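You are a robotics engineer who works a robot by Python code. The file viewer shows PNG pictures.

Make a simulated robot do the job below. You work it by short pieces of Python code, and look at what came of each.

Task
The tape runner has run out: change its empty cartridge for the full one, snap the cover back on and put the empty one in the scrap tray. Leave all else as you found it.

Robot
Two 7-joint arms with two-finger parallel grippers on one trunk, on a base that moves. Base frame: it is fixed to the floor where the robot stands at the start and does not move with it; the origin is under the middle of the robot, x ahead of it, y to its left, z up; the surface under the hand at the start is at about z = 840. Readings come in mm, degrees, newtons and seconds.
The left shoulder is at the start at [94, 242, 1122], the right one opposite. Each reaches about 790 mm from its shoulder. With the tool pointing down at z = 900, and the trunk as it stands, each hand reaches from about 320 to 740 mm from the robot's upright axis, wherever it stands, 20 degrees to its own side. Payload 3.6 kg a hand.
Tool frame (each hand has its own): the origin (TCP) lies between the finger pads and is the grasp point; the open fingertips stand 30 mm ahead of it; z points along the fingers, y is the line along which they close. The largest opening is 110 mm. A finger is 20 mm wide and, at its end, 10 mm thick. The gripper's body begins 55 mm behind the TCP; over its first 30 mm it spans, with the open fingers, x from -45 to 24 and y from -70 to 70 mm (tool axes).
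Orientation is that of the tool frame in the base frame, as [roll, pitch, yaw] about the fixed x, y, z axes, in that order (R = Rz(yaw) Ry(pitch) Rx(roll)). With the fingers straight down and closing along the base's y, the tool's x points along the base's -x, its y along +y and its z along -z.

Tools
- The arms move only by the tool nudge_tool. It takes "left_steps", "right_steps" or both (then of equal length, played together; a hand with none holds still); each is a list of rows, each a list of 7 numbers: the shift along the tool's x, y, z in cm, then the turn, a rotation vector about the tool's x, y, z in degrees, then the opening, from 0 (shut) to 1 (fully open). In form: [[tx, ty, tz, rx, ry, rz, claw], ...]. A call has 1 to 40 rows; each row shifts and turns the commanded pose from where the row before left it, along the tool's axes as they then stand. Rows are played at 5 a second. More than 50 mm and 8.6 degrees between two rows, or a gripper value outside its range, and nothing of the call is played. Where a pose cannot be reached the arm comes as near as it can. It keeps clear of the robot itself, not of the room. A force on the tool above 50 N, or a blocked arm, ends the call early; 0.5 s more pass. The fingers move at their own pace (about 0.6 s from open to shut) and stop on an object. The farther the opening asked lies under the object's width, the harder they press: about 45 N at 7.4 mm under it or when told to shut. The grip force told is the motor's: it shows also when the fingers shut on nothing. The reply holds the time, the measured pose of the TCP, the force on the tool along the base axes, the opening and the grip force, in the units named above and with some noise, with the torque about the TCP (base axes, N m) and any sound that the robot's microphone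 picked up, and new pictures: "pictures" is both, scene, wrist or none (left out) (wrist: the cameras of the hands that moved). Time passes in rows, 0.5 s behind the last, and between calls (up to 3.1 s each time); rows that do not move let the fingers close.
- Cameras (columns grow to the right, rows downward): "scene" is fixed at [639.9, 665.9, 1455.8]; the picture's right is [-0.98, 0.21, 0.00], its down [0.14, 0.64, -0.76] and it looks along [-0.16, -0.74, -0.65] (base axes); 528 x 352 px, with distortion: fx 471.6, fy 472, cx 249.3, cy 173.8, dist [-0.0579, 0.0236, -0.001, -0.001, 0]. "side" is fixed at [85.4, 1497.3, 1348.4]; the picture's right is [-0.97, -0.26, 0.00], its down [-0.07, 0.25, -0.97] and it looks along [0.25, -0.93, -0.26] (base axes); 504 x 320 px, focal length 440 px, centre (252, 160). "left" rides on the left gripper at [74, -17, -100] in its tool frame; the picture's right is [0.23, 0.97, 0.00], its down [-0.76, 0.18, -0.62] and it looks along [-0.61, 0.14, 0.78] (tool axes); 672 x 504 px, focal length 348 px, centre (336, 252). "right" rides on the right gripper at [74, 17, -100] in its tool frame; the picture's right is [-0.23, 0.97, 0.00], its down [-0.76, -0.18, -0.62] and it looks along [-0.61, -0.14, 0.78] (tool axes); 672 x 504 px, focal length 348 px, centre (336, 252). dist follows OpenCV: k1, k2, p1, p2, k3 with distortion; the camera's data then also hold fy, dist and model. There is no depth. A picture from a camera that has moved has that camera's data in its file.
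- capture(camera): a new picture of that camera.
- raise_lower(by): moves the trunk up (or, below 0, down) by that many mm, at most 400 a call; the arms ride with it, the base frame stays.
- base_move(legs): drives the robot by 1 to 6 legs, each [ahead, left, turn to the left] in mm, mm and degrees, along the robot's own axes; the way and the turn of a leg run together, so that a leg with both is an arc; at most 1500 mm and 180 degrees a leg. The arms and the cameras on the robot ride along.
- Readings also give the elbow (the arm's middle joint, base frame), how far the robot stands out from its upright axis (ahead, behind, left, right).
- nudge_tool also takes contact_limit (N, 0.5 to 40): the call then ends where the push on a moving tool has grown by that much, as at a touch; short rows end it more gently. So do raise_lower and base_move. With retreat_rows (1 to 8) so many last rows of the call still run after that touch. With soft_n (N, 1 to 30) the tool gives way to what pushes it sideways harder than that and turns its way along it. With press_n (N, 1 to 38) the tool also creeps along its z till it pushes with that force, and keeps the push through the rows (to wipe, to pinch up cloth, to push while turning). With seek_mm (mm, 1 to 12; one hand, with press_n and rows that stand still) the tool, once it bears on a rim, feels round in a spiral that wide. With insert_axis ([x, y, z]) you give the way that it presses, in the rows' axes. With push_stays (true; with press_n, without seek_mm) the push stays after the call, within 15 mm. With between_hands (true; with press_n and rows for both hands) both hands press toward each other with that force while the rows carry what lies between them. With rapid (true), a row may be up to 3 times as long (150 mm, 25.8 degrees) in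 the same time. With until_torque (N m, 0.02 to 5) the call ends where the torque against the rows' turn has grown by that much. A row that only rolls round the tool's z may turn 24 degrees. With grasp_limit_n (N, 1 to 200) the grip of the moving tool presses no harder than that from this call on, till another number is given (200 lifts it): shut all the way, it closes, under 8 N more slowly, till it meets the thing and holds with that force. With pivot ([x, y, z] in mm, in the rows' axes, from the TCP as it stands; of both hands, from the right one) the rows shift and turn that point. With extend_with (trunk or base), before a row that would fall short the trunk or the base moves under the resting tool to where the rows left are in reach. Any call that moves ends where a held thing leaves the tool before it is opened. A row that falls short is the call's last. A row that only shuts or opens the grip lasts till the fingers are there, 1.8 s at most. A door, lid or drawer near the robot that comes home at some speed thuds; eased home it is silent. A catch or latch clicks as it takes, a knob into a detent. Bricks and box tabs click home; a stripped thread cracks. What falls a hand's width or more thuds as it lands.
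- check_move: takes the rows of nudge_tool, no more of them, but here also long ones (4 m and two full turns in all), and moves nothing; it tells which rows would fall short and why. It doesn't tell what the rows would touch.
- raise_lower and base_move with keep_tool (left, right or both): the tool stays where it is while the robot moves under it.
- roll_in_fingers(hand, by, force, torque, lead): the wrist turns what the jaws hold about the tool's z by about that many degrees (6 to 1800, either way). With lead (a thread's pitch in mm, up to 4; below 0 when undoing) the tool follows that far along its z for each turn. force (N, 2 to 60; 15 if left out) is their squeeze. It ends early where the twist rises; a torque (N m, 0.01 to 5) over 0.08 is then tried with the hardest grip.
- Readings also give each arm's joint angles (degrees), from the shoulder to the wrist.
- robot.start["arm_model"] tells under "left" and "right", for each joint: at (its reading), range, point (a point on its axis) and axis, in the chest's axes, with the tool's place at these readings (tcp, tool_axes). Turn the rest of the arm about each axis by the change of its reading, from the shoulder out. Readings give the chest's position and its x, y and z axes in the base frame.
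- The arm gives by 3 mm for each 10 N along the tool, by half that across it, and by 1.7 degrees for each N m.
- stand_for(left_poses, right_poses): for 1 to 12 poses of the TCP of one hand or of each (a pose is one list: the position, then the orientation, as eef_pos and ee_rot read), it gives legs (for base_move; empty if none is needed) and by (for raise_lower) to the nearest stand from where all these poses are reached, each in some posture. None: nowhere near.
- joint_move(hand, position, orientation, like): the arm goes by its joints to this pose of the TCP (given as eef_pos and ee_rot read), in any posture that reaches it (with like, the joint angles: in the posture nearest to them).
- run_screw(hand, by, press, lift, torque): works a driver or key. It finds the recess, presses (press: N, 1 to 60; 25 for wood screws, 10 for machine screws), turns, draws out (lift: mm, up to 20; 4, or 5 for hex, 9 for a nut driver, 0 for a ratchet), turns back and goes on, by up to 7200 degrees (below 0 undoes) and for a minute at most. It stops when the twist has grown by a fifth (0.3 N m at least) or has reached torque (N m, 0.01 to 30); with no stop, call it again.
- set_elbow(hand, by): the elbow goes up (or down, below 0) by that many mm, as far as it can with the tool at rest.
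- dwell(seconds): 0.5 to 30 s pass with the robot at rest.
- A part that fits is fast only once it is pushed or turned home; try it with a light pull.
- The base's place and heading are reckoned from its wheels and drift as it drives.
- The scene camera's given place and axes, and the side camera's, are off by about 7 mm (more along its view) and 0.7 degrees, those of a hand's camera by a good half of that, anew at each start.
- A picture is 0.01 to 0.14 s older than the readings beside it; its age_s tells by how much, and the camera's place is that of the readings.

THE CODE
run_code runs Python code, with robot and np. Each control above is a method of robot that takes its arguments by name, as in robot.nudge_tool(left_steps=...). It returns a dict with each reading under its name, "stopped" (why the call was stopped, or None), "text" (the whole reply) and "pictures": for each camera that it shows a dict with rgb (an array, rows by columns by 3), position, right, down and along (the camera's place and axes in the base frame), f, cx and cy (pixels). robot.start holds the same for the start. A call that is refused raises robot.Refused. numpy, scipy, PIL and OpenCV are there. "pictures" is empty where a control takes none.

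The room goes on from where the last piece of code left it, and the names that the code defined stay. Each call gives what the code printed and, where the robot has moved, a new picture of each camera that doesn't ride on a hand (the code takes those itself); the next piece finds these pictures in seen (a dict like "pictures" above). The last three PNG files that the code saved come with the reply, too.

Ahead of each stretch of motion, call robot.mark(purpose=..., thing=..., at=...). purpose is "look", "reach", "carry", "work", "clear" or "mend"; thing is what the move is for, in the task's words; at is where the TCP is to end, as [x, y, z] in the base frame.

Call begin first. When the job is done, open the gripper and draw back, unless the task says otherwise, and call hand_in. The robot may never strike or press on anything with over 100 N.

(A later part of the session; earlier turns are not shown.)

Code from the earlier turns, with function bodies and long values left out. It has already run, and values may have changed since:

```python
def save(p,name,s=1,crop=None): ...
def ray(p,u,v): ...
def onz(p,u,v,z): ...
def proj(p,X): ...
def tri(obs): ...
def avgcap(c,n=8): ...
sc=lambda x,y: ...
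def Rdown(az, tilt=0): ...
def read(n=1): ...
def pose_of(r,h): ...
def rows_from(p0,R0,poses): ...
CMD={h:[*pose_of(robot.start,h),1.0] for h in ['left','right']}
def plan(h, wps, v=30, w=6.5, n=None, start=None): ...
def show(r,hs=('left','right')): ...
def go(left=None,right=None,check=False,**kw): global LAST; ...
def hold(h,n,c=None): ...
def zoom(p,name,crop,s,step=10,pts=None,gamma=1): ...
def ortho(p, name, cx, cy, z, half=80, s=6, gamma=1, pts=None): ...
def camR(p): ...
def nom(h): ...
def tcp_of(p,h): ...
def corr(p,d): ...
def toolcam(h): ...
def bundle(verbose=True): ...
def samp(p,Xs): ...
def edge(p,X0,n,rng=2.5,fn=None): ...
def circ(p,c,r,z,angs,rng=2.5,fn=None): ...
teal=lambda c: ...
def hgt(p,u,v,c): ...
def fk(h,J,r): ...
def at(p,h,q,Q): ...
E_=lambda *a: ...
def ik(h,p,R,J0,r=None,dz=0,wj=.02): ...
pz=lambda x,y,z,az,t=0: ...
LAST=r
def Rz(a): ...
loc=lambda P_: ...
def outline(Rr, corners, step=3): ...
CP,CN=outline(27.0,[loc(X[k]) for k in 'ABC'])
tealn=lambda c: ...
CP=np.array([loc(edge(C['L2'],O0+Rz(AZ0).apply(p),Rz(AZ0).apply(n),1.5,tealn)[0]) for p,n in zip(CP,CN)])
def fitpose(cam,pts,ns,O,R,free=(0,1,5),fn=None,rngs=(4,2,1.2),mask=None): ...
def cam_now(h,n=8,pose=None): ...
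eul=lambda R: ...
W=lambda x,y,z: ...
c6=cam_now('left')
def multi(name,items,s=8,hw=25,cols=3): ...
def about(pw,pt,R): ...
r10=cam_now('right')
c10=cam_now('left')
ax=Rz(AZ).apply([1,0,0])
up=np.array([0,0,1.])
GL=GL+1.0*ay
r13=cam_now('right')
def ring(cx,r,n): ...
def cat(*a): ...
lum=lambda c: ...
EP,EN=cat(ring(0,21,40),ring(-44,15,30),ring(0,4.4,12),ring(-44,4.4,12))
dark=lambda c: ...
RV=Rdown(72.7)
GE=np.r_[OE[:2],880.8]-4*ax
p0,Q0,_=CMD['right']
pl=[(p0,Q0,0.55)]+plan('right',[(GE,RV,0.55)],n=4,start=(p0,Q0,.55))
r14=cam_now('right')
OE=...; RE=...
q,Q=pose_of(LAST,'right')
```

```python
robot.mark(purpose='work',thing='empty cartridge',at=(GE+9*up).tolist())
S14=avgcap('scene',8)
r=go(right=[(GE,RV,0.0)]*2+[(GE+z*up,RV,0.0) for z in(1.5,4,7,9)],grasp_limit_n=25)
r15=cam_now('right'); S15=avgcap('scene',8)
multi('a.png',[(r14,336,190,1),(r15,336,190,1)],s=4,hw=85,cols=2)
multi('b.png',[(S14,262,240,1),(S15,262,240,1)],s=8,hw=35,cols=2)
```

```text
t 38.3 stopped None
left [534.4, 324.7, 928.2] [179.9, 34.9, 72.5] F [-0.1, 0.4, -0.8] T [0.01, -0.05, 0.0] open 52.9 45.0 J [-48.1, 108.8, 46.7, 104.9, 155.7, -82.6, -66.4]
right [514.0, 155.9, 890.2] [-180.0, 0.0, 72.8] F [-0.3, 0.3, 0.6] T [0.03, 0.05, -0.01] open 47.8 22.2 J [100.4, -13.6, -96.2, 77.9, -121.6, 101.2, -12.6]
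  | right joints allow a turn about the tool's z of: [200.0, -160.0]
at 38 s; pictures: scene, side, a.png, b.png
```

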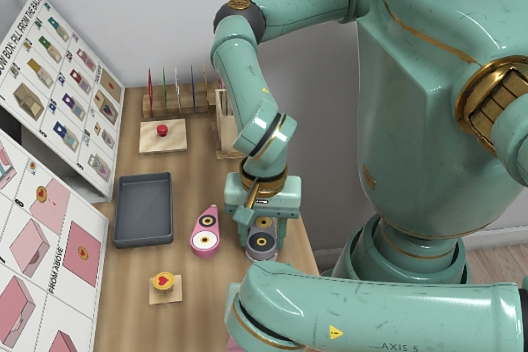

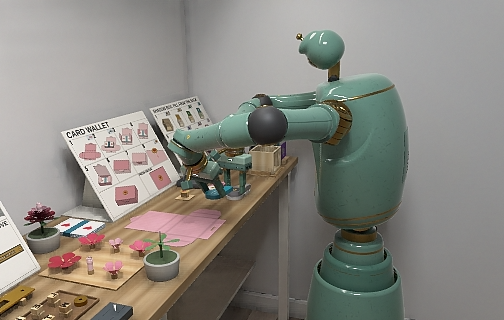

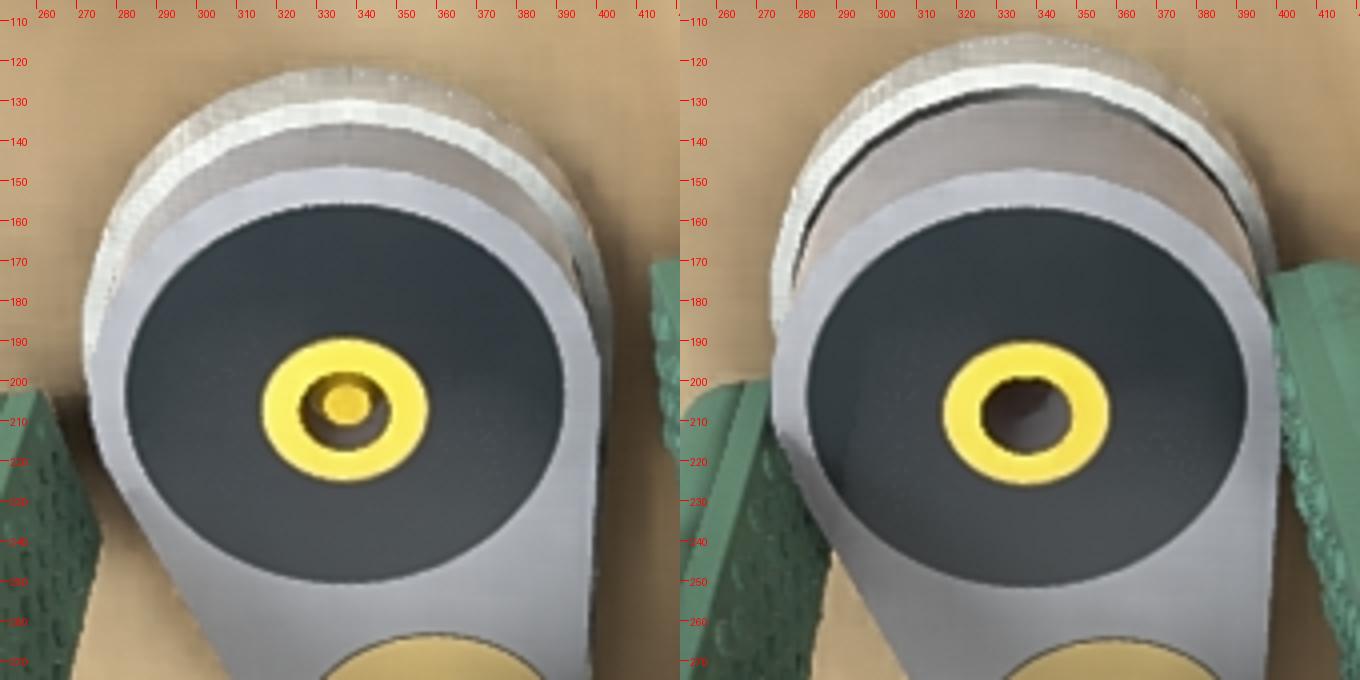

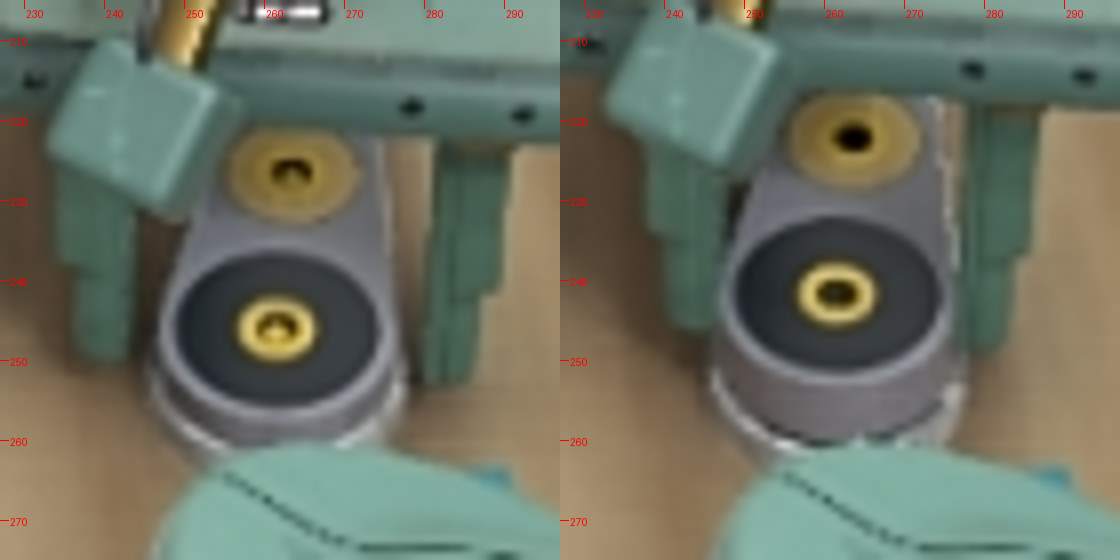

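```python
for fr in [(0,1,2,3,4,5)]:
    OE2,RE2,e=fitpose(r15,EP,EN,OE+[0,-2,9.3],Rz(72.7),fr,dark,rngs=(2.5,1.5,1.2));print('grey',OE2,eul(RE2),e)
q,Q=pose_of(LAST,'right'); INH_E=(Q.inv().apply(OE2-q),Q.inv()*RE2); print(INH_E[0],eul(INH_E[1]))
TMP=np.array([533,18,879.0])
pl=plan('right',[(GE+22*up,RV,0),(GE+30*up+[3,-20,0],RV,0),(TMP+[-2,18,24],RV,0),(TMP+6*up,RV,0)],v=20)+[(TMP+1.5*up,RV,0),(TMP,RV,0)]
go(right=pl,check=True)
robot.mark(purpose='carry',thing='empty cartridge',at=TMP.tolist())
r=go(right=pl)
RPK=Rdown(76.2); GP=np.array([605.5,127.4,878.8])-4.5*Rz(76.2).apply([1,0,0])
if not r['stopped']:
    pl=[(TMP,RV,0.58)]+plan('right',[(TMP+18*up,RV,.58),((TMP+GP)/2+30*up,Rdown(74.5),.58),(GP+20*up,RPK,.58)],v=22,start=(TMP,RV,.58))
    go(right=pl+[(GP,RPK,.58)],check=True)
    robot.mark(purpose='reach',thing='full cartridge',at=GP.tolist())
    r=go(right=pl)
r16=cam_now('right'); c16=cam_now('left'); save(r16,'r.png',2)
```

```text
grey [515.29 160.08 869.64] [ 0.15  0.29 72.52] 0.16665188823346544
[ 4.37  0.   20.56] [-179.85   -0.29    0.28]
every row is in reach
t 41.5 stopped None
left [534.4, 324.5, 928.3] [179.9, 34.9, 72.5] F [0.5, 0.9, -0.1] T [0.0, 0.02, 0.01] open 52.9 45.0 J [-48.1, 108.8, 46.7, 104.9, 155.7, -82.6, -66.4]
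right [532.8, 15.8, 877.6] [-180.0, -0.1, 72.8] F [-0.5, -0.4, -0.1] T [0.02, 0.01, 0.0] open 47.8 21.9 J [101.2, 12.0, -98.7, 102.7, -122.7, 98.0, -11.8]
  | right joints allow a turn about the tool's z of: [210.0, -160.0]
every row is in reach
t 44.5 stopped None
left [534.4, 324.5, 928.3] [179.9, 34.9, 72.4] F [-0.3, 0.9, 0.3] T [0.01, 0.0, 0.0] open 52.9 45.0 J [-48.1, 108.8, 46.7, 104.9, 155.8, -82.6, -66.4]
right [605.2, 120.3, 900.3] [-180.0, 0.0, 76.0] F [-0.4, -0.2, 0.6] T [-0.03, -0.01, 0.01] open 63.6 0.0 J [103.4, -10.7, -98.6, 63.8, -115.3, 99.3, -32.5]
  | right joints allow a turn about the tool's z of: [220.0, -140.0]
at 44 s; pictures: scene, side, r.png
```

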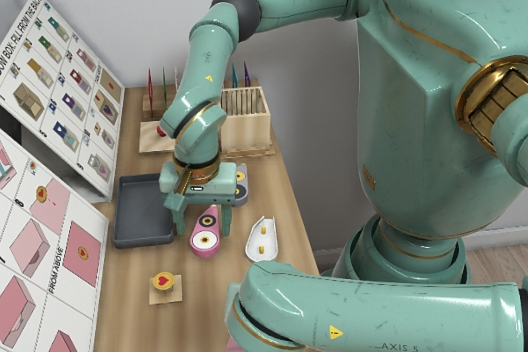

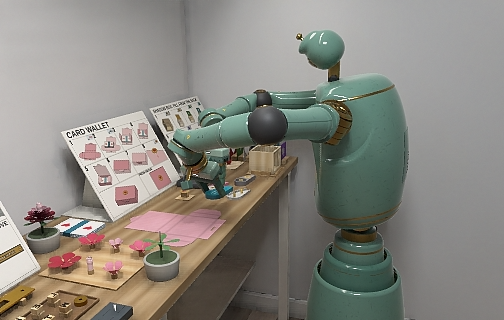

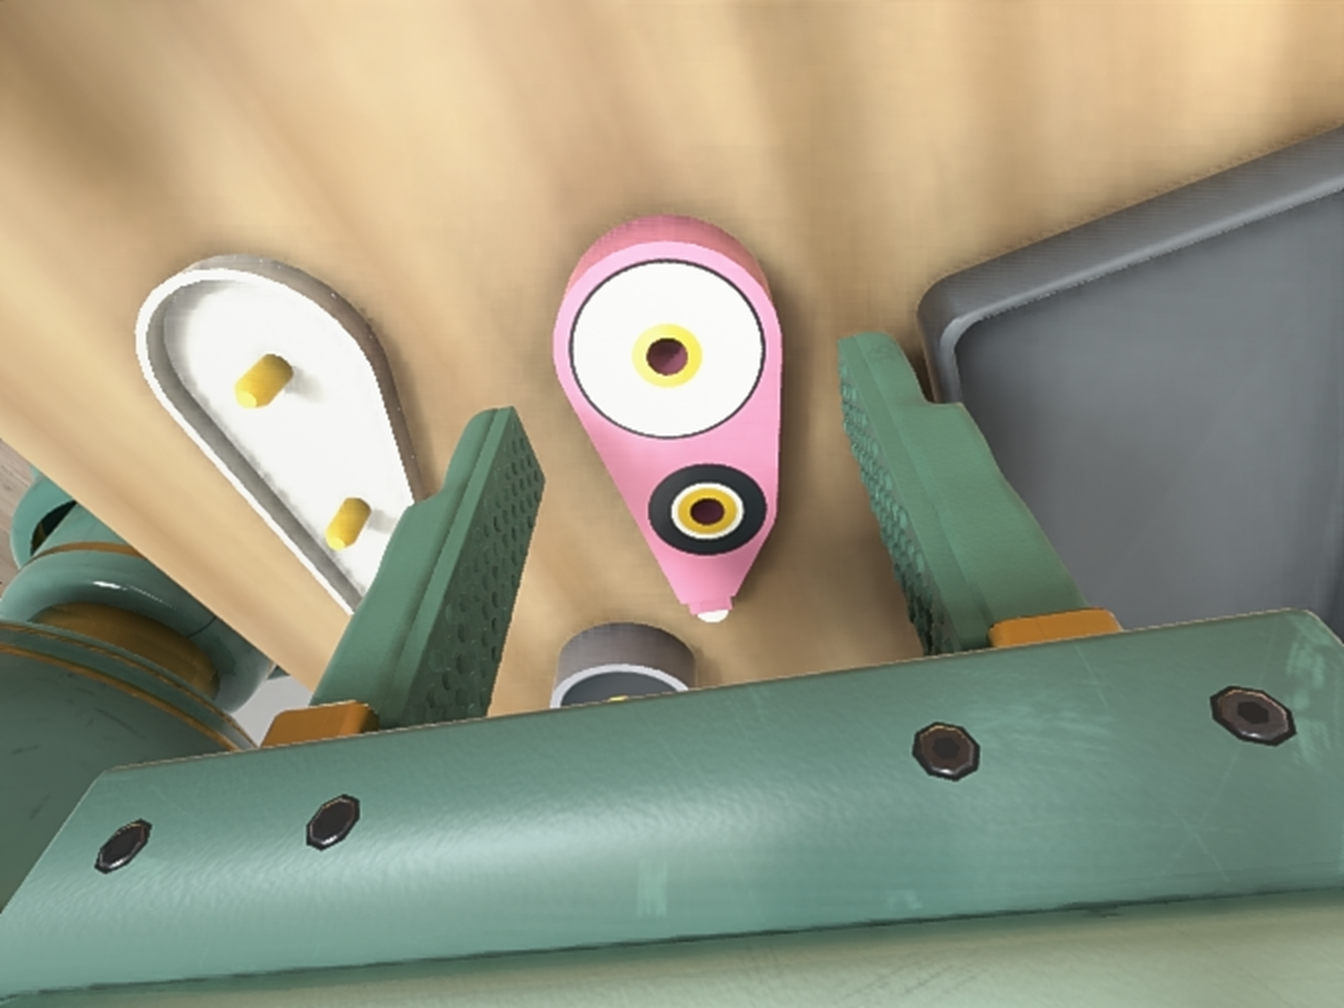

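```python
OP,RP_,e=fitpose(r16,EP,EN,[605.7,127.5,857.8],Rz(76.2),(0,1,2,5),dark,rngs=(2,1.5,1.2));print('pink',OP,eul(RP_),e)
q,Q=pose_of(LAST,'right'); tipP=RP_.inv().apply(q+Q.apply([0,0,28.9])-OP); print('tip centre',tipP)
mb=(CP[:,0]>-38)|((CP[:,1]>10)&(CP[:,0]>-68))
white=lambda c:c[:,2]
for fr in [(0,1,5),(0,1,2,5)]:
    OB,RB,e=fitpose(r16,CP,CN,[515.3,161.5,OP[2]-8.2],Rz(72.6),fr,white,rngs=(3,1.5,1.2),mask=mb);print('base rim',OB,eul(RB),e)
pts=np.r_[proj(r16,OB+RB.apply(CP)),proj(r16,OB+RB.apply([[0,0,8],[-44,0,8],[0,0,-7],[-44,0,-7]]))]
zoom(r16,'a.png',(55,115,225,320),5,pts=pts,gamma=2)
print('tray',[onz(r16,u/2,v/2,z) for u,v,z in[(920,310,840.6),(950,272,840.6),(1340,125,840.6),(942,335,860),(975,310,860),(1340,178,860)]])
```

```text
pink [605.56 127.17 858.25] [ 0.    0.   76.06] 0.07728914076819234
tip centre [-6.76 -1.3  13.15]
base rim [515.98 160.2  850.05] [ 0.    0.   72.23] 0.15907314692155344
base rim [516.19 160.21 850.35] [ 0.    0.   72.33] 0.13708027589981578
tray [array([658.74, 103.62, 840.6 ]), array([666.95, 109.39, 840.6 ]), array([741.55, 104.19, 840.6 ]), array([658.83, 106.78, 860.  ]), array([666.03, 109.19, 860.  ]), array([729.17, 104.88, 860.  ])]
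at 44 s; pictures: a.png
```

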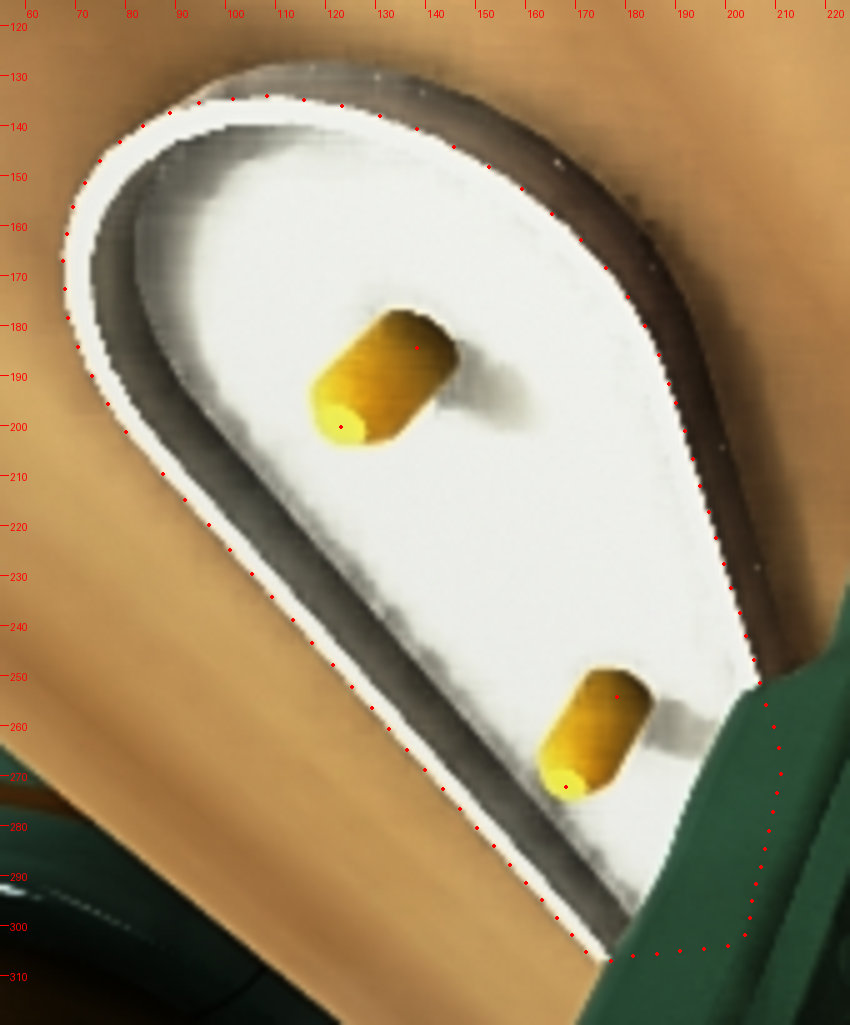

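```python
GP=CMD['right'][0]+RP_.apply(np.array([-4.5,0,-7.3])-tipP)
pl=plan('right',[(GP,RPK,.53)],n=4)+[(GP,RPK,0)]*3
r=go(right=pl,grasp_limit_n=25)
r17=cam_now('right'); q,Q=pose_of(LAST,'right')
O_,R_,e=fitpose(r17,EP,EN,OP,Rz(76.1),(0,1,2,3,4,5),dark,rngs=(2,1.5,1.2));print('pink',O_,eul(R_),e)
INH=(Q.inv().apply(O_-q),Q.inv()*R_); print(INH[0],eul(INH[1]))
off=q-GP; print('offset',off)
RI=Rdown(72.3+(76.2-eul(R_)[2]))
GI=np.r_[OB[:2],O_[2]+2]-RI.apply(INH[0])-[0,-2.2,off[2]]
print(GI)
if 45<r['right_opening']<51:
    robot.mark(purpose='carry',thing='full cartridge',at=GI.tolist())
    pl=plan('right',[(GP+[-4,1.5,18],RPK,0),((GP+GI)/2+29*up,Rdown(74),0),(GI+20*up,RI,0)],v=18)
    r=go(right=pl)
r18=cam_now('right'); c18=cam_now('left'); S18=avgcap('scene')
zoom(r18,'a.png',(240,80,440,350),4,gamma=1.3)
```

```text
t 46.7 stopped None
left [534.4, 324.7, 928.2] [179.9, 34.9, 72.5] F [0.2, -0.3, 0.7] T [-0.02, 0.01, -0.01] open 52.9 44.6 J [-48.1, 108.8, 46.7, 104.9, 155.8, -82.6, -66.4]
right [603.2, 123.7, 878.4] [179.8, 0.2, 76.1] F [0.4, -0.1, -0.7] T [0.05, -0.01, 0.02] open 47.7 21.2 J [101.0, -11.7, -99.9, 62.6, -116.2, 97.2, -31.6]
  | right joints allow a turn about the tool's z of: [220.0, -140.0]
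pink [604.24 127.4  858.87] [-0.2  -0.06 76.56] 0.02407483749047009
[ 3.91  0.05 19.51] [179.99   0.26  -0.46]
offset [-0.5  -1.83  0.05]
[514.93 158.7  880.34]
t 49.1 stopped None
left [534.4, 324.7, 928.2] [179.9, 34.9, 72.5] F [0.7, -0.1, 0.1] T [0.01, -0.01, -0.02] open 52.9 44.6 J [-48.4, 108.9, 46.6, 104.8, 155.7, -82.4, -66.6]
right [514.5, 156.9, 899.5] [179.8, 0.1, 72.2] F [-0.3, -0.6, -0.4] T [-0.02, -0.02, -0.01] open 47.7 21.9 J [101.9, -13.7, -96.0, 78.0, -120.3, 101.4, -12.0]
  | right joints allow a turn about the tool's z of: [200.0, -160.0]
at 49 s; pictures: scene, side, a.png
```

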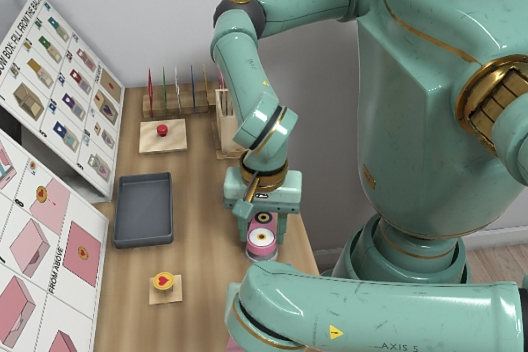

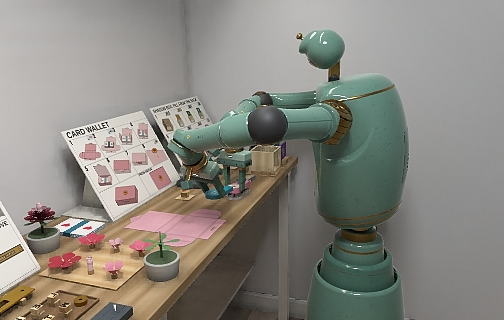

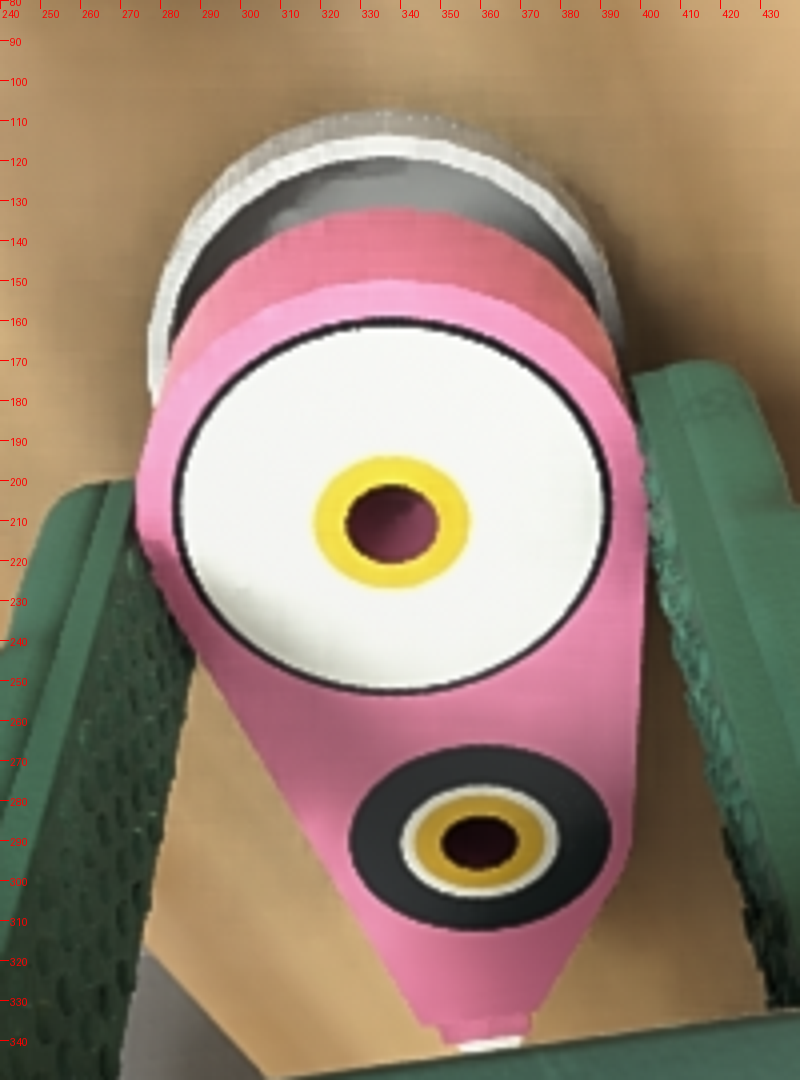

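```python
O_,R_,e=fitpose(r18,EP,EN,[515.9,160.5,880],Rz(72.5),(0,1,2,3,4,5),dark,rngs=(2,1.5,1.2));print('pink',O_,eul(R_),e)
for z in [849.5,850.3,851]:
    print(z,circ(r18,OB,27,z,np.arange(-5,155,5),1.6,white)[:2],circ(r18,OB,24.9,z,np.arange(20,135,5),1.4,dark)[:2])
```

```text
pink [515.84 160.6  880.02] [-0.12 -0.18 72.63] 0.023560089077582093
849.5 (array([515.3 , 160.86,  26.86]), np.float64(0.1273309674943123)) (array([515.43, 161.04,  24.51]), np.float64(0.06607822674574934))
850.3 (array([515.5 , 161.24,  26.7 ]), np.float64(0.11087138447149149)) (array([515.65, 161.44,  24.31]), np.float64(0.06731636253826201))
851 (array([515.7 , 161.51,  26.58]), np.float64(0.12143853247143606)) (array([515.82, 161.7 ,  24.22]), np.float64(0.06540637446677451))
at 49 s; pictures: none, as the robot has not moved
```

```python
RI=Rz(-0.3)*RI; top=CMD['right'][0]+[-0.45,0.3,0]
pl=[(top-z*up,RI,0) for z in(1.5,4,7,10,13,16,18.5,20,21,21.7)]
r=go(right=pl+[pl[-1]]*2,contact_limit=6)
r19=cam_now('right')
O_,R_,e=fitpose(r19,EP,EN,pose_of(LAST,'right')[0]+RI.apply(INH[0]),Rz(72.3),(0,1,2,3,4,5),dark,rngs=(2,1.5,1.2));print('pink',O_,eul(R_),e)
zoom(r19,'a.png',(240,80,440,350),4,gamma=1.3)
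```

```text
t 51.6 stopped None
left [534.1, 324.5, 928.3] [179.9, 34.9, 72.4] F [0.0, -1.4, 0.0] T [0.03, 0.02, -0.01] open 52.9 44.1 J [-48.4, 108.9, 46.6, 104.8, 155.7, -82.4, -66.6]
right [514.3, 157.7, 880.1] [180.0, -0.1, 71.7] F [-0.5, -1.0, 4.8] T [0.04, 0.1, 0.05] open 47.7 21.7 J [99.5, -13.9, -97.5, 77.3, -121.3, 99.3, -10.9]
  | right joints allow a turn about the tool's z of: [200.0, -160.0]
pink [515.61 161.48 860.61] [ 0.08 -0.2  72.14] 0.01722233378948756
at 52 s; pictures: scene, side, a.png
```

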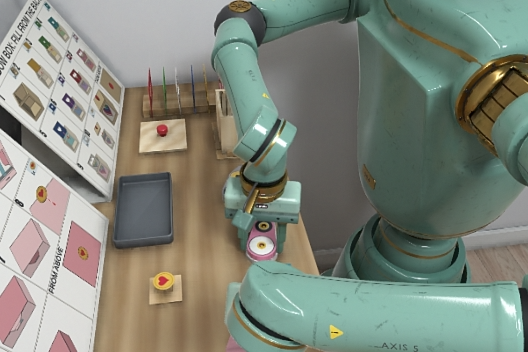

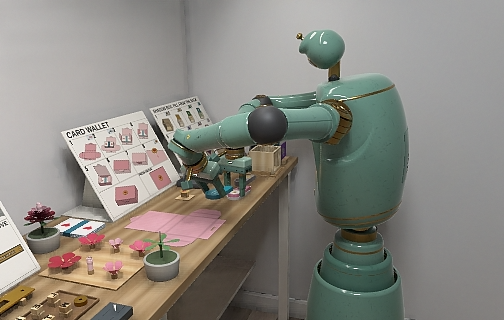

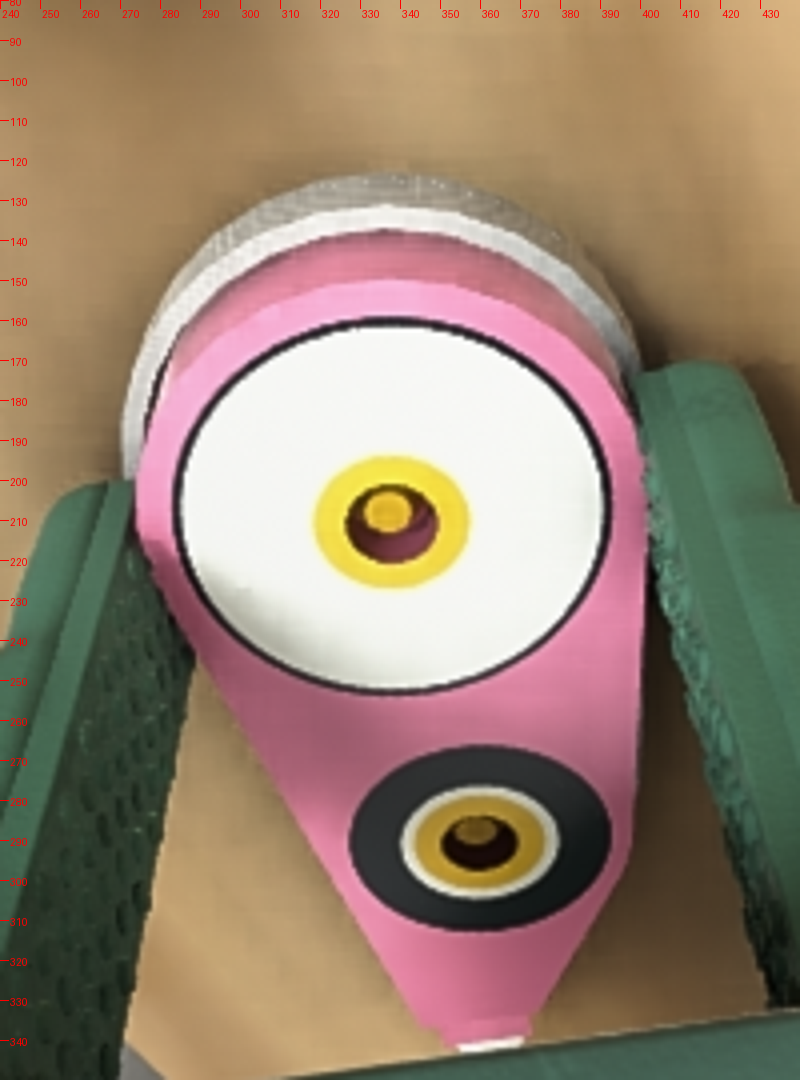

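```python
c19=cam_now('left'); q,Q=pose_of(LAST,'left')
O2,R2,e=fitpose(c19,CP,CN,q+[-3.2,-10.3,-19.1],Rz(72.2),(0,1,2,3,4,5),None,rngs=(3,2,1.5)); print('cover in hand',O2-q,eul(R2),e)
p0=CMD['right'][0]
robot.mark(purpose='clear',thing='full cartridge',at=(TMP+24*up).tolist())
r=go(right=[(p0,RI,0.58)])
plR=plan('right',[(p0+22*up,RI,.58),((p0+TMP)/2+33*up,RV,.58),(TMP+24*up,RV,.58)],v=22)
GC=GL+[0.7,1.3,0]; RL2=Rdown(72.6,35.4)
plL=hold('left',4)+plan('left',[(GC+32*up+45*ax,RL2,0),(GC+24*up+6*ax,RL2,0),(GC+16*up,RL2,0)],v=18)
go(left=plL,right=plR,check=True)
robot.mark(purpose='carry',thing='cover of the tape runner',at=GC.tolist())
r=go(left=plL,right=plR)
r20=cam_now('right'); c20=cam_now('left')
save(r20,'r.png',1.5); zoom(c20,'a.png',(230,65,450,275),5,gamma=.8)
```

```text
cover in hand [ -3.18 -10.44 -19.23] [-0.12 -0.58 72.11] 0.14420271236607562
t 53.1 stopped None
left [534.3, 324.7, 928.3] [179.9, 34.9, 72.4] F [0.3, 0.1, 0.7] T [-0.01, -0.01, -0.01] open 52.9 45.1 J [-48.3, 108.9, 46.6, 104.8, 155.7, -82.4, -66.6]
right [514.3, 157.7, 880.1] [180.0, 0.0, 71.7] F [0.9, 0.9, 0.2] T [0.0, -0.01, -0.03] open 63.9 0.1 J [99.6, -13.9, -97.5, 77.4, -121.2, 99.4, -10.9]
  | right joints allow a turn about the tool's z of: [200.0, -160.0]
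every row is in reach
t 57.0 stopped None
left [518.2, 173.5, 898.4] [-179.9, 35.4, 73.0] F [-0.3, -0.1, -1.0] T [-0.01, -0.03, 0.01] open 52.9 45.4 J [-55.8, 127.8, 48.2, 117.4, 143.0, -51.1, -57.2]
right [532.9, 17.4, 903.0] [179.9, 0.2, 72.7] F [-0.4, 0.3, 0.2] T [0.03, -0.01, -0.03] open 63.9 0.1 J [104.4, 12.0, -97.9, 103.3, -119.8, 99.1, -12.1]
  | left joints allow a turn about the tool's z of: [120.0, -250.0]
  | right joints allow a turn about the tool's z of: [210.0, -160.0]
at 57 s; pictures: scene, side, r.png, a.png
```

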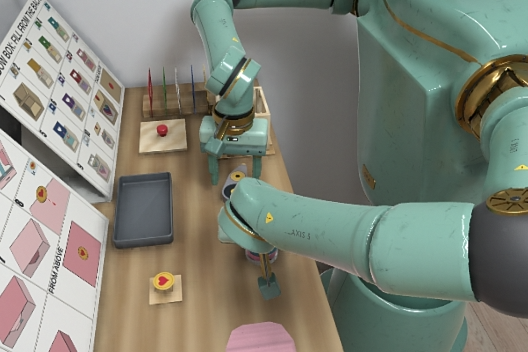

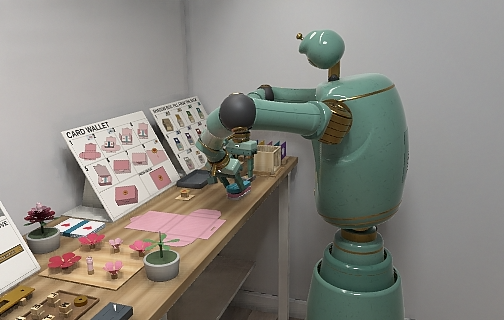

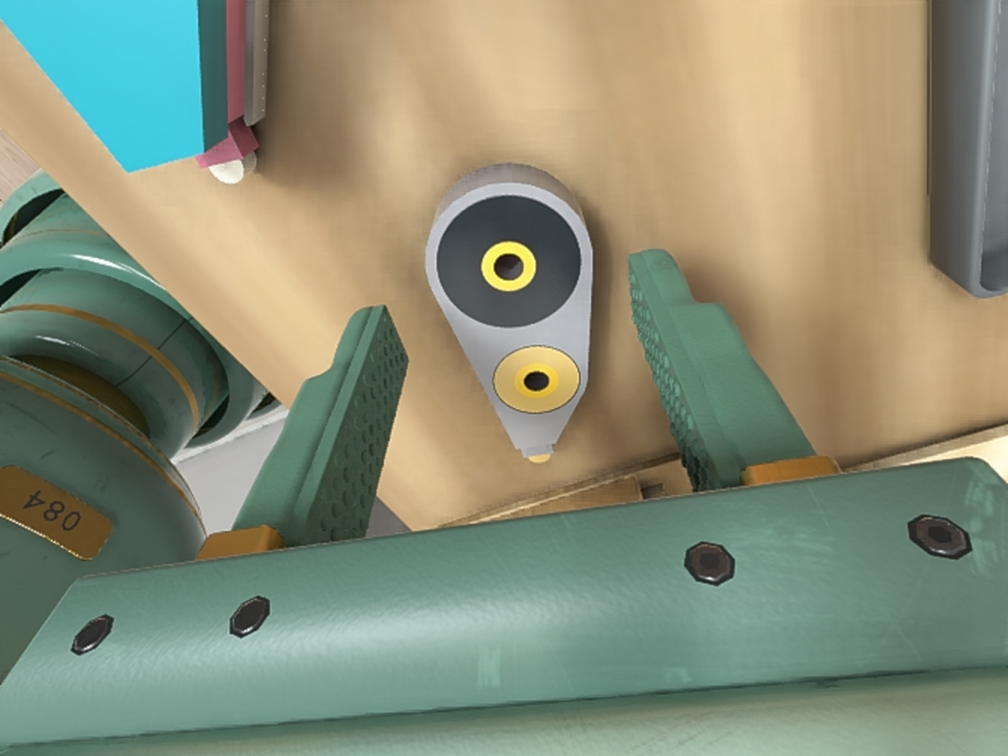

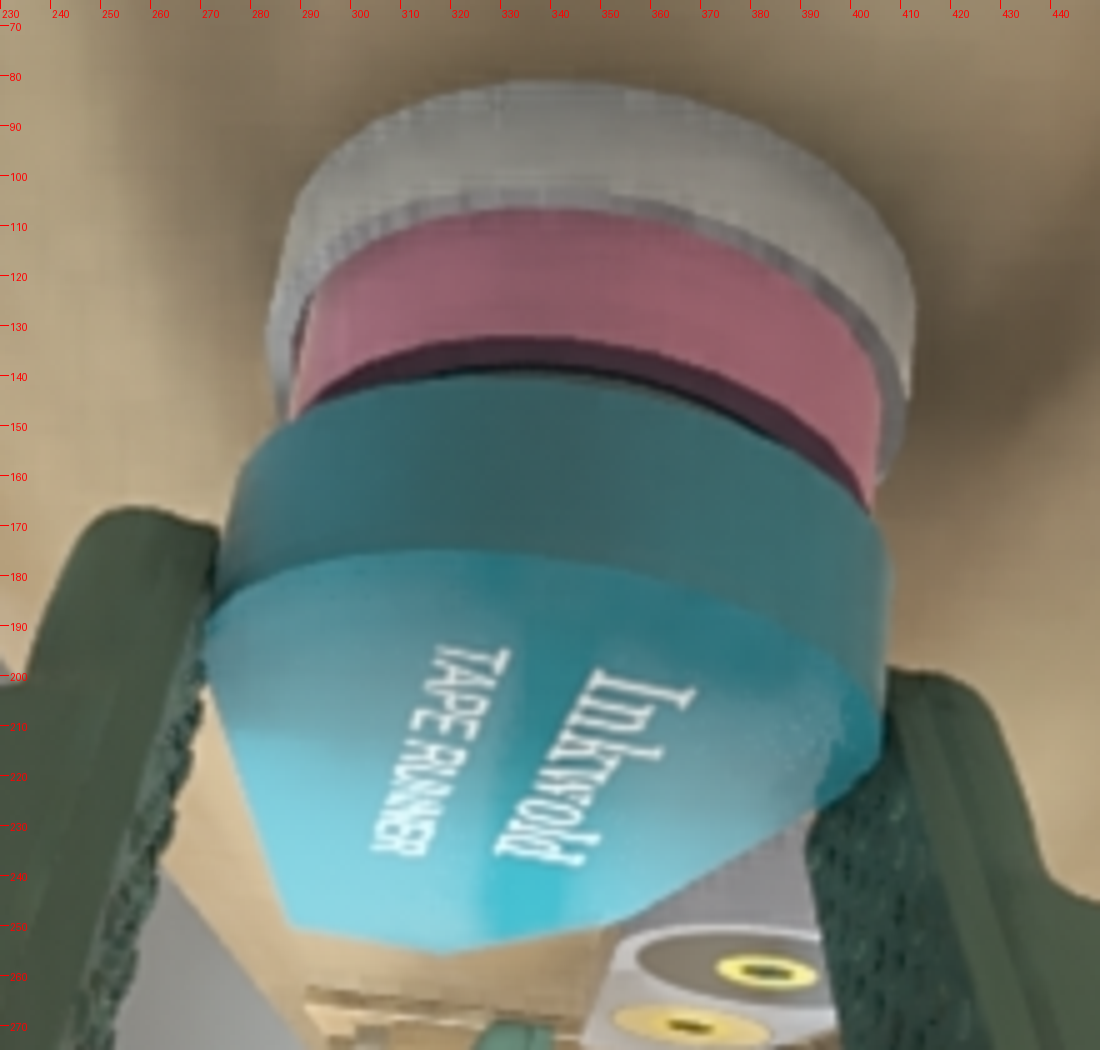

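```python
q,Q=pose_of(LAST,'left')
O2,R2,e=fitpose(c20,CP,CN,q+[-3.2,-10.3,-19.1],Rz(72.6),(0,1,2,3,4,5),None,rngs=(3,2,1.5)); print('cover',O2,eul(R2),e)
mk=CP[:,0]>4
for z in [840.8,841.4,842]:
    Ob,Rb,e=fitpose(c20,CP,CN,[516,161,z],Rz(72.3),(0,1),lambda c:c[:,2]-c[:,0],rngs=(5,3,2),mask=mk); print('base bottom',Ob,e)
# same fit in the closed runner's picture, for the bias
Ob,Rb,e=fitpose(c10,CP,CN,[516,159,863.35-22],Rz(72.3),(0,1),lambda c:c[:,2]-c[:,0],rngs=(5,3,2),mask=mk); print('ref bottom',Ob,'vs cover 516.23 159.19')
mn=(CP[:,0]<-55)
for z in [878,879]:
    O3,R3,e=fitpose(r20,CP,CN,[*O2[:2],z],R2,(0,1),lambda c:c[:,2],mask=mn); print('cover nose by right',O3+R3.apply([-78,6.4,0]),e)
print('base nose by right (earlier)',np.r_[515.45,161.1,0]+Rz(72.25).apply([-78,6.4,0]))
Ob0=np.array([515.45,161.1,849.8])
zoom(r20,'a.png',(60,0,200,135),8,pts=np.r_[proj(r20,Ob0+Rz(72.25).apply(CP[CP[:,1]<3])),proj(r20,Ob0+Rz(72.25).apply([[-83.7,12.3,6.9],[-83.7,.5,6.9]]))],gamma=.7)
```

```text
cover [514.99 163.09 879.34] [ 0.13 -0.17 72.69] 0.14621884938806964
base bottom [514.77 162.06 840.8 ] 0.213445767962266
base bottom [514.86 162.67 841.4 ] 0.04779945140775448
base bottom [514.96 163.29 842.  ] 0.1702336658746179
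ref bottom [516.29 159.58 841.35] vs cover 516.23 159.19
cover nose by right [486.68  89.54 877.79] 0.23365529007607339
cover nose by right [487.43  89.51 878.79] 0.24308745732892412
base nose by right (earlier) [485.58  88.76   0.  ]
at 57 s; pictures: a.png
```

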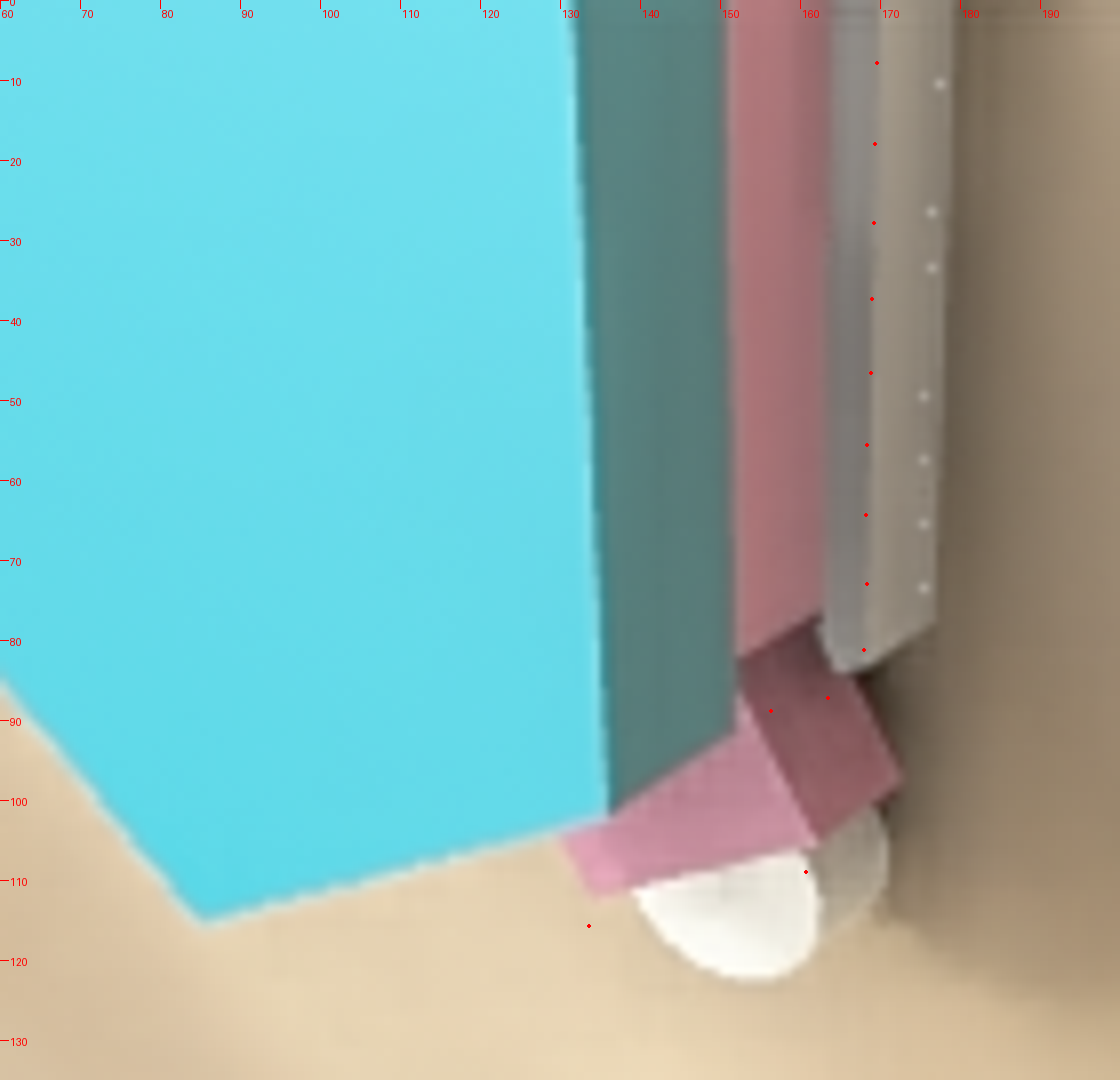

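```python
for (u,v),h in zip([(136.2,102),(151.8,91.5),(168.5,83),(176.8,77.7)],[37.8,24.6,8.8,0]): print(onz(r20,u,v,840.8+h))
OE3,RE3,e=fitpose(r20,EP,EN,[534,21,857.8],Rz(72.6),(0,1,5),dark,rngs=(3,1.5,1.2));print('grey',OE3,eul(RE3),e)
q20,Q20=pose_of(LAST,'right'); tipE=RE3.inv().apply(q20+Q20.apply([0,0,28.9])-OE3); print(tipE)
print('tray',[onz(r20,u/1.5,v/1.5,z) for u,v,z in[(930,5,840.8),(930,255,840.8),(975,5,860),(975,288,860),(1000,297,860)]])
```

```text
[496.87  87.26 878.6 ]
[496.38  87.42 865.4 ]
[495.65  86.87 849.6 ]
[495.7   86.84 840.8 ]
grey [535.05  21.59 857.8 ] [ 0.    0.   72.47] 0.1705442123477445
[-4.74  0.74 16.3 ]
tray [array([653.95,  23.19, 840.8 ]), array([649.77, -50.04, 840.8 ]), array([651.82,  25.69, 860.  ]), array([650.63, -52.02, 860.  ]), array([656.97, -59.19, 860.  ])]
at 57 s; pictures: none, as the robot has not moved
```

```python
RL3=Rz(-0.45)*RL2; top=CMD['left'][0]+[-0.1,-0.7,0]
pl=[(top-z*up,RL3,0) for z in(1,3,5,7,9.5,12,14,15.5,16.5)]
r=go(left=pl+[pl[-1]]*2,contact_limit=7)
c21=cam_now('left'); r21=cam_now('right'); q,Q=pose_of(LAST,'left')
O2,R2,e=fitpose(c21,CP,CN,q+[-3.2,-10.3,-19.1],Rz(72.3),(0,1,2,3,4,5),None,rngs=(3,2,1.5)); print('cover',O2,eul(R2),e)
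Ob,Rb,e=fitpose(c21,CP,CN,[515,162,841.4],Rz(72.3),(0,1),lambda c:c[:,2]-c[:,0],rngs=(4,3,2),mask=mk); print('base bottom',Ob,e)
zoom(c21,'a.png',(230,85,450,275),5,gamma=.8); zoom(r21,'b.png',(60,0,200,135),6,gamma=.7)
```

```text
t 59.3 stopped None
left [518.8, 171.7, 882.0] [180.0, 35.6, 72.5] F [0.0, 0.1, 1.7] T [-0.09, -0.01, 0.01] open 52.9 44.6 J [-58.5, 128.5, 48.3, 116.2, 141.9, -49.6, -59.3]
right [532.9, 17.3, 903.0] [179.9, 0.2, 72.7] F [-0.2, -0.3, -0.2] T [0.0, -0.01, 0.02] open 63.9 0.0 J [104.4, 12.0, -97.9, 103.3, -119.8, 99.1, -12.1]
  | left joints allow a turn about the tool's z of: [120.0, -250.0]
  | heard: snap
cover [515.52 161.21 862.94] [ 0.15  0.05 72.27] 0.15300953257566113
base bottom [515.6  162.35 841.4 ] 0.18560836683664872
at 59 s; pictures: scene, side, a.png, b.png
```

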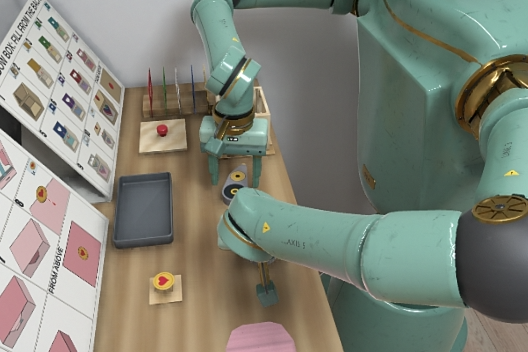

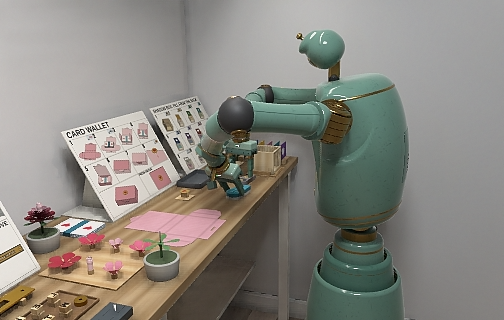

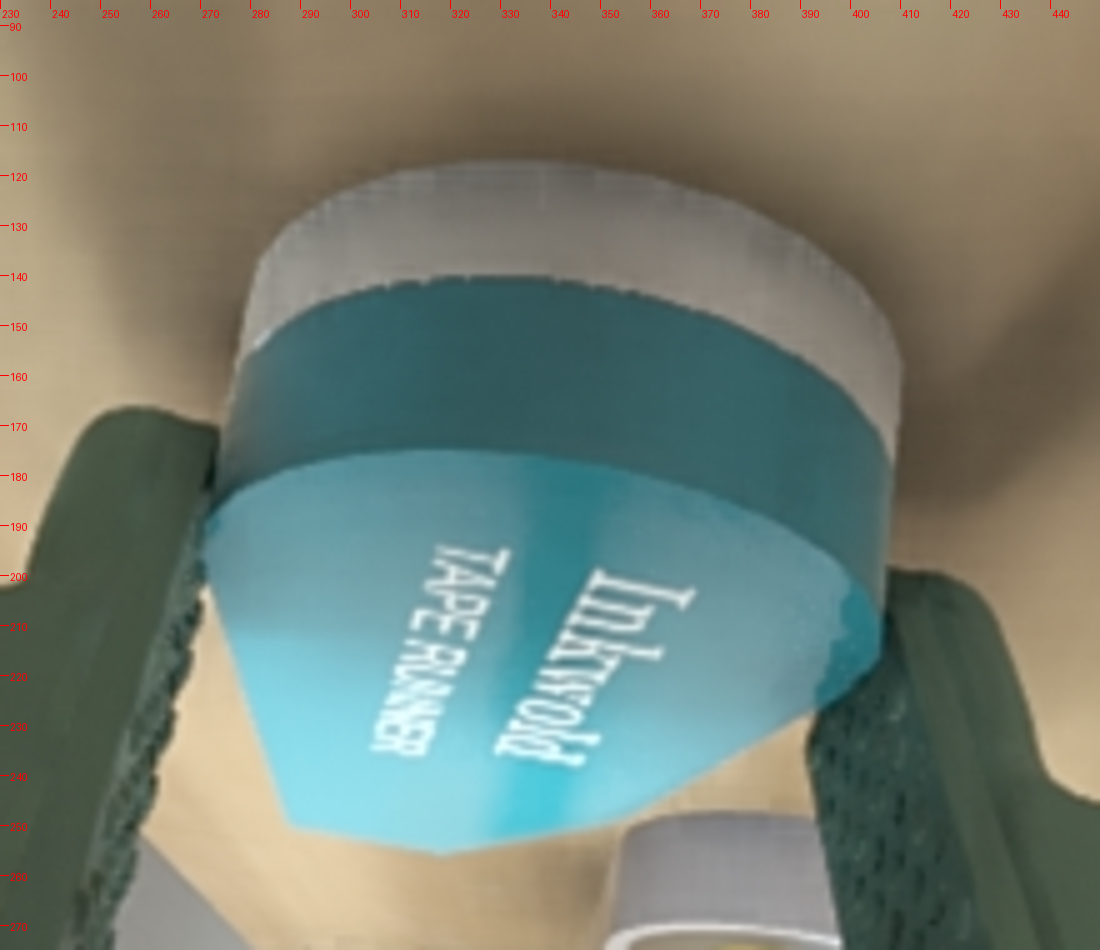

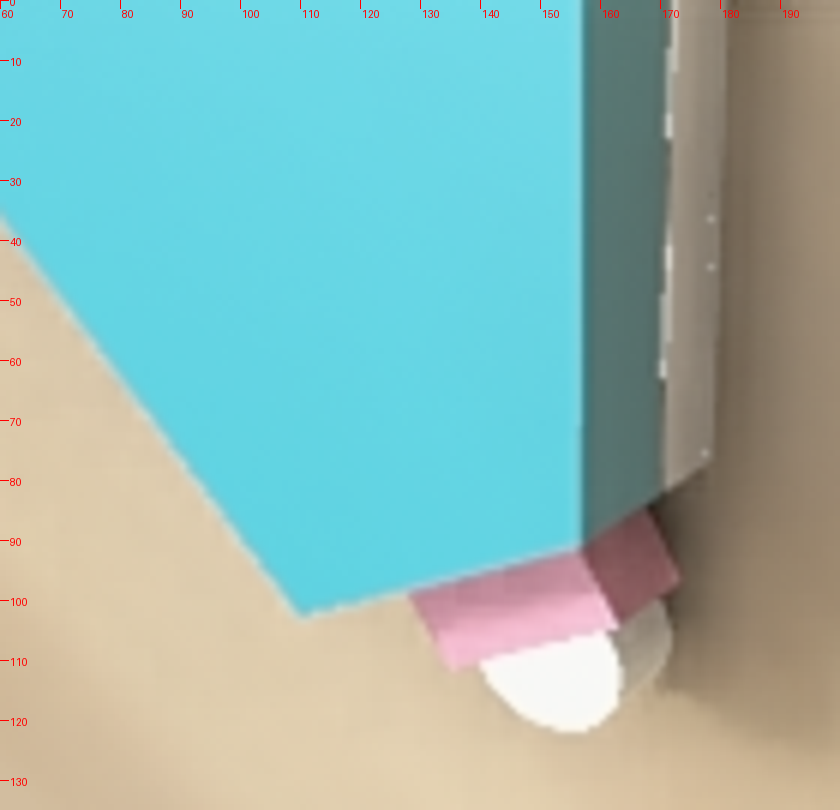

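```python
H=CMD['left'][0].copy()
robot.mark(purpose='work',thing='cover of the tape runner',at=H.tolist())
r=go(left=[(H-z*up,RL3,0) for z in(1.5,3)],contact_limit=20)
r=go(left=[(H+z*up,RL3,0) for z in(0,4,7)])
c22=cam_now('left'); r22=cam_now('right')
zoom(c22,'a.png',(230,85,450,275),5,gamma=.8); zoom(r22,'b.png',(60,0,200,135),6,gamma=.7)
```

```text
t 59.9 stopped None
left [519.0, 171.8, 881.8] [180.0, 35.7, 72.4] F [-1.1, 0.8, 10.2] T [-0.17, 0.1, -0.05] open 52.9 45.1 J [-58.9, 128.5, 48.4, 115.9, 142.2, -49.7, -59.7]
right [532.4, 17.3, 903.3] [179.9, 0.2, 72.7] F [-0.5, 1.0, 0.6] T [-0.02, 0.04, -0.02] open 63.9 0.1 J [104.4, 12.0, -97.9, 103.2, -119.8, 99.1, -12.1]
  | left joints allow a turn about the tool's z of: [120.0, -250.0]
t 60.9 stopped None
left [521.1, 170.1, 887.5] [-179.9, 35.2, 72.3] F [-0.4, 0.1, -0.3] T [0.02, 0.0, 0.02] open 52.9 44.9 J [-57.5, 128.5, 48.3, 116.5, 142.3, -50.3, -58.5]
right [533.1, 17.3, 902.6] [179.9, 0.2, 72.7] F [-0.2, 0.1, 0.6] T [-0.02, -0.01, 0.04] open 63.9 0.1 J [104.4, 12.0, -98.0, 103.3, -119.8, 99.1, -12.1]
  | left joints allow a turn about the tool's z of: [120.0, -250.0]
at 61 s; pictures: scene, side, a.png, b.png
```

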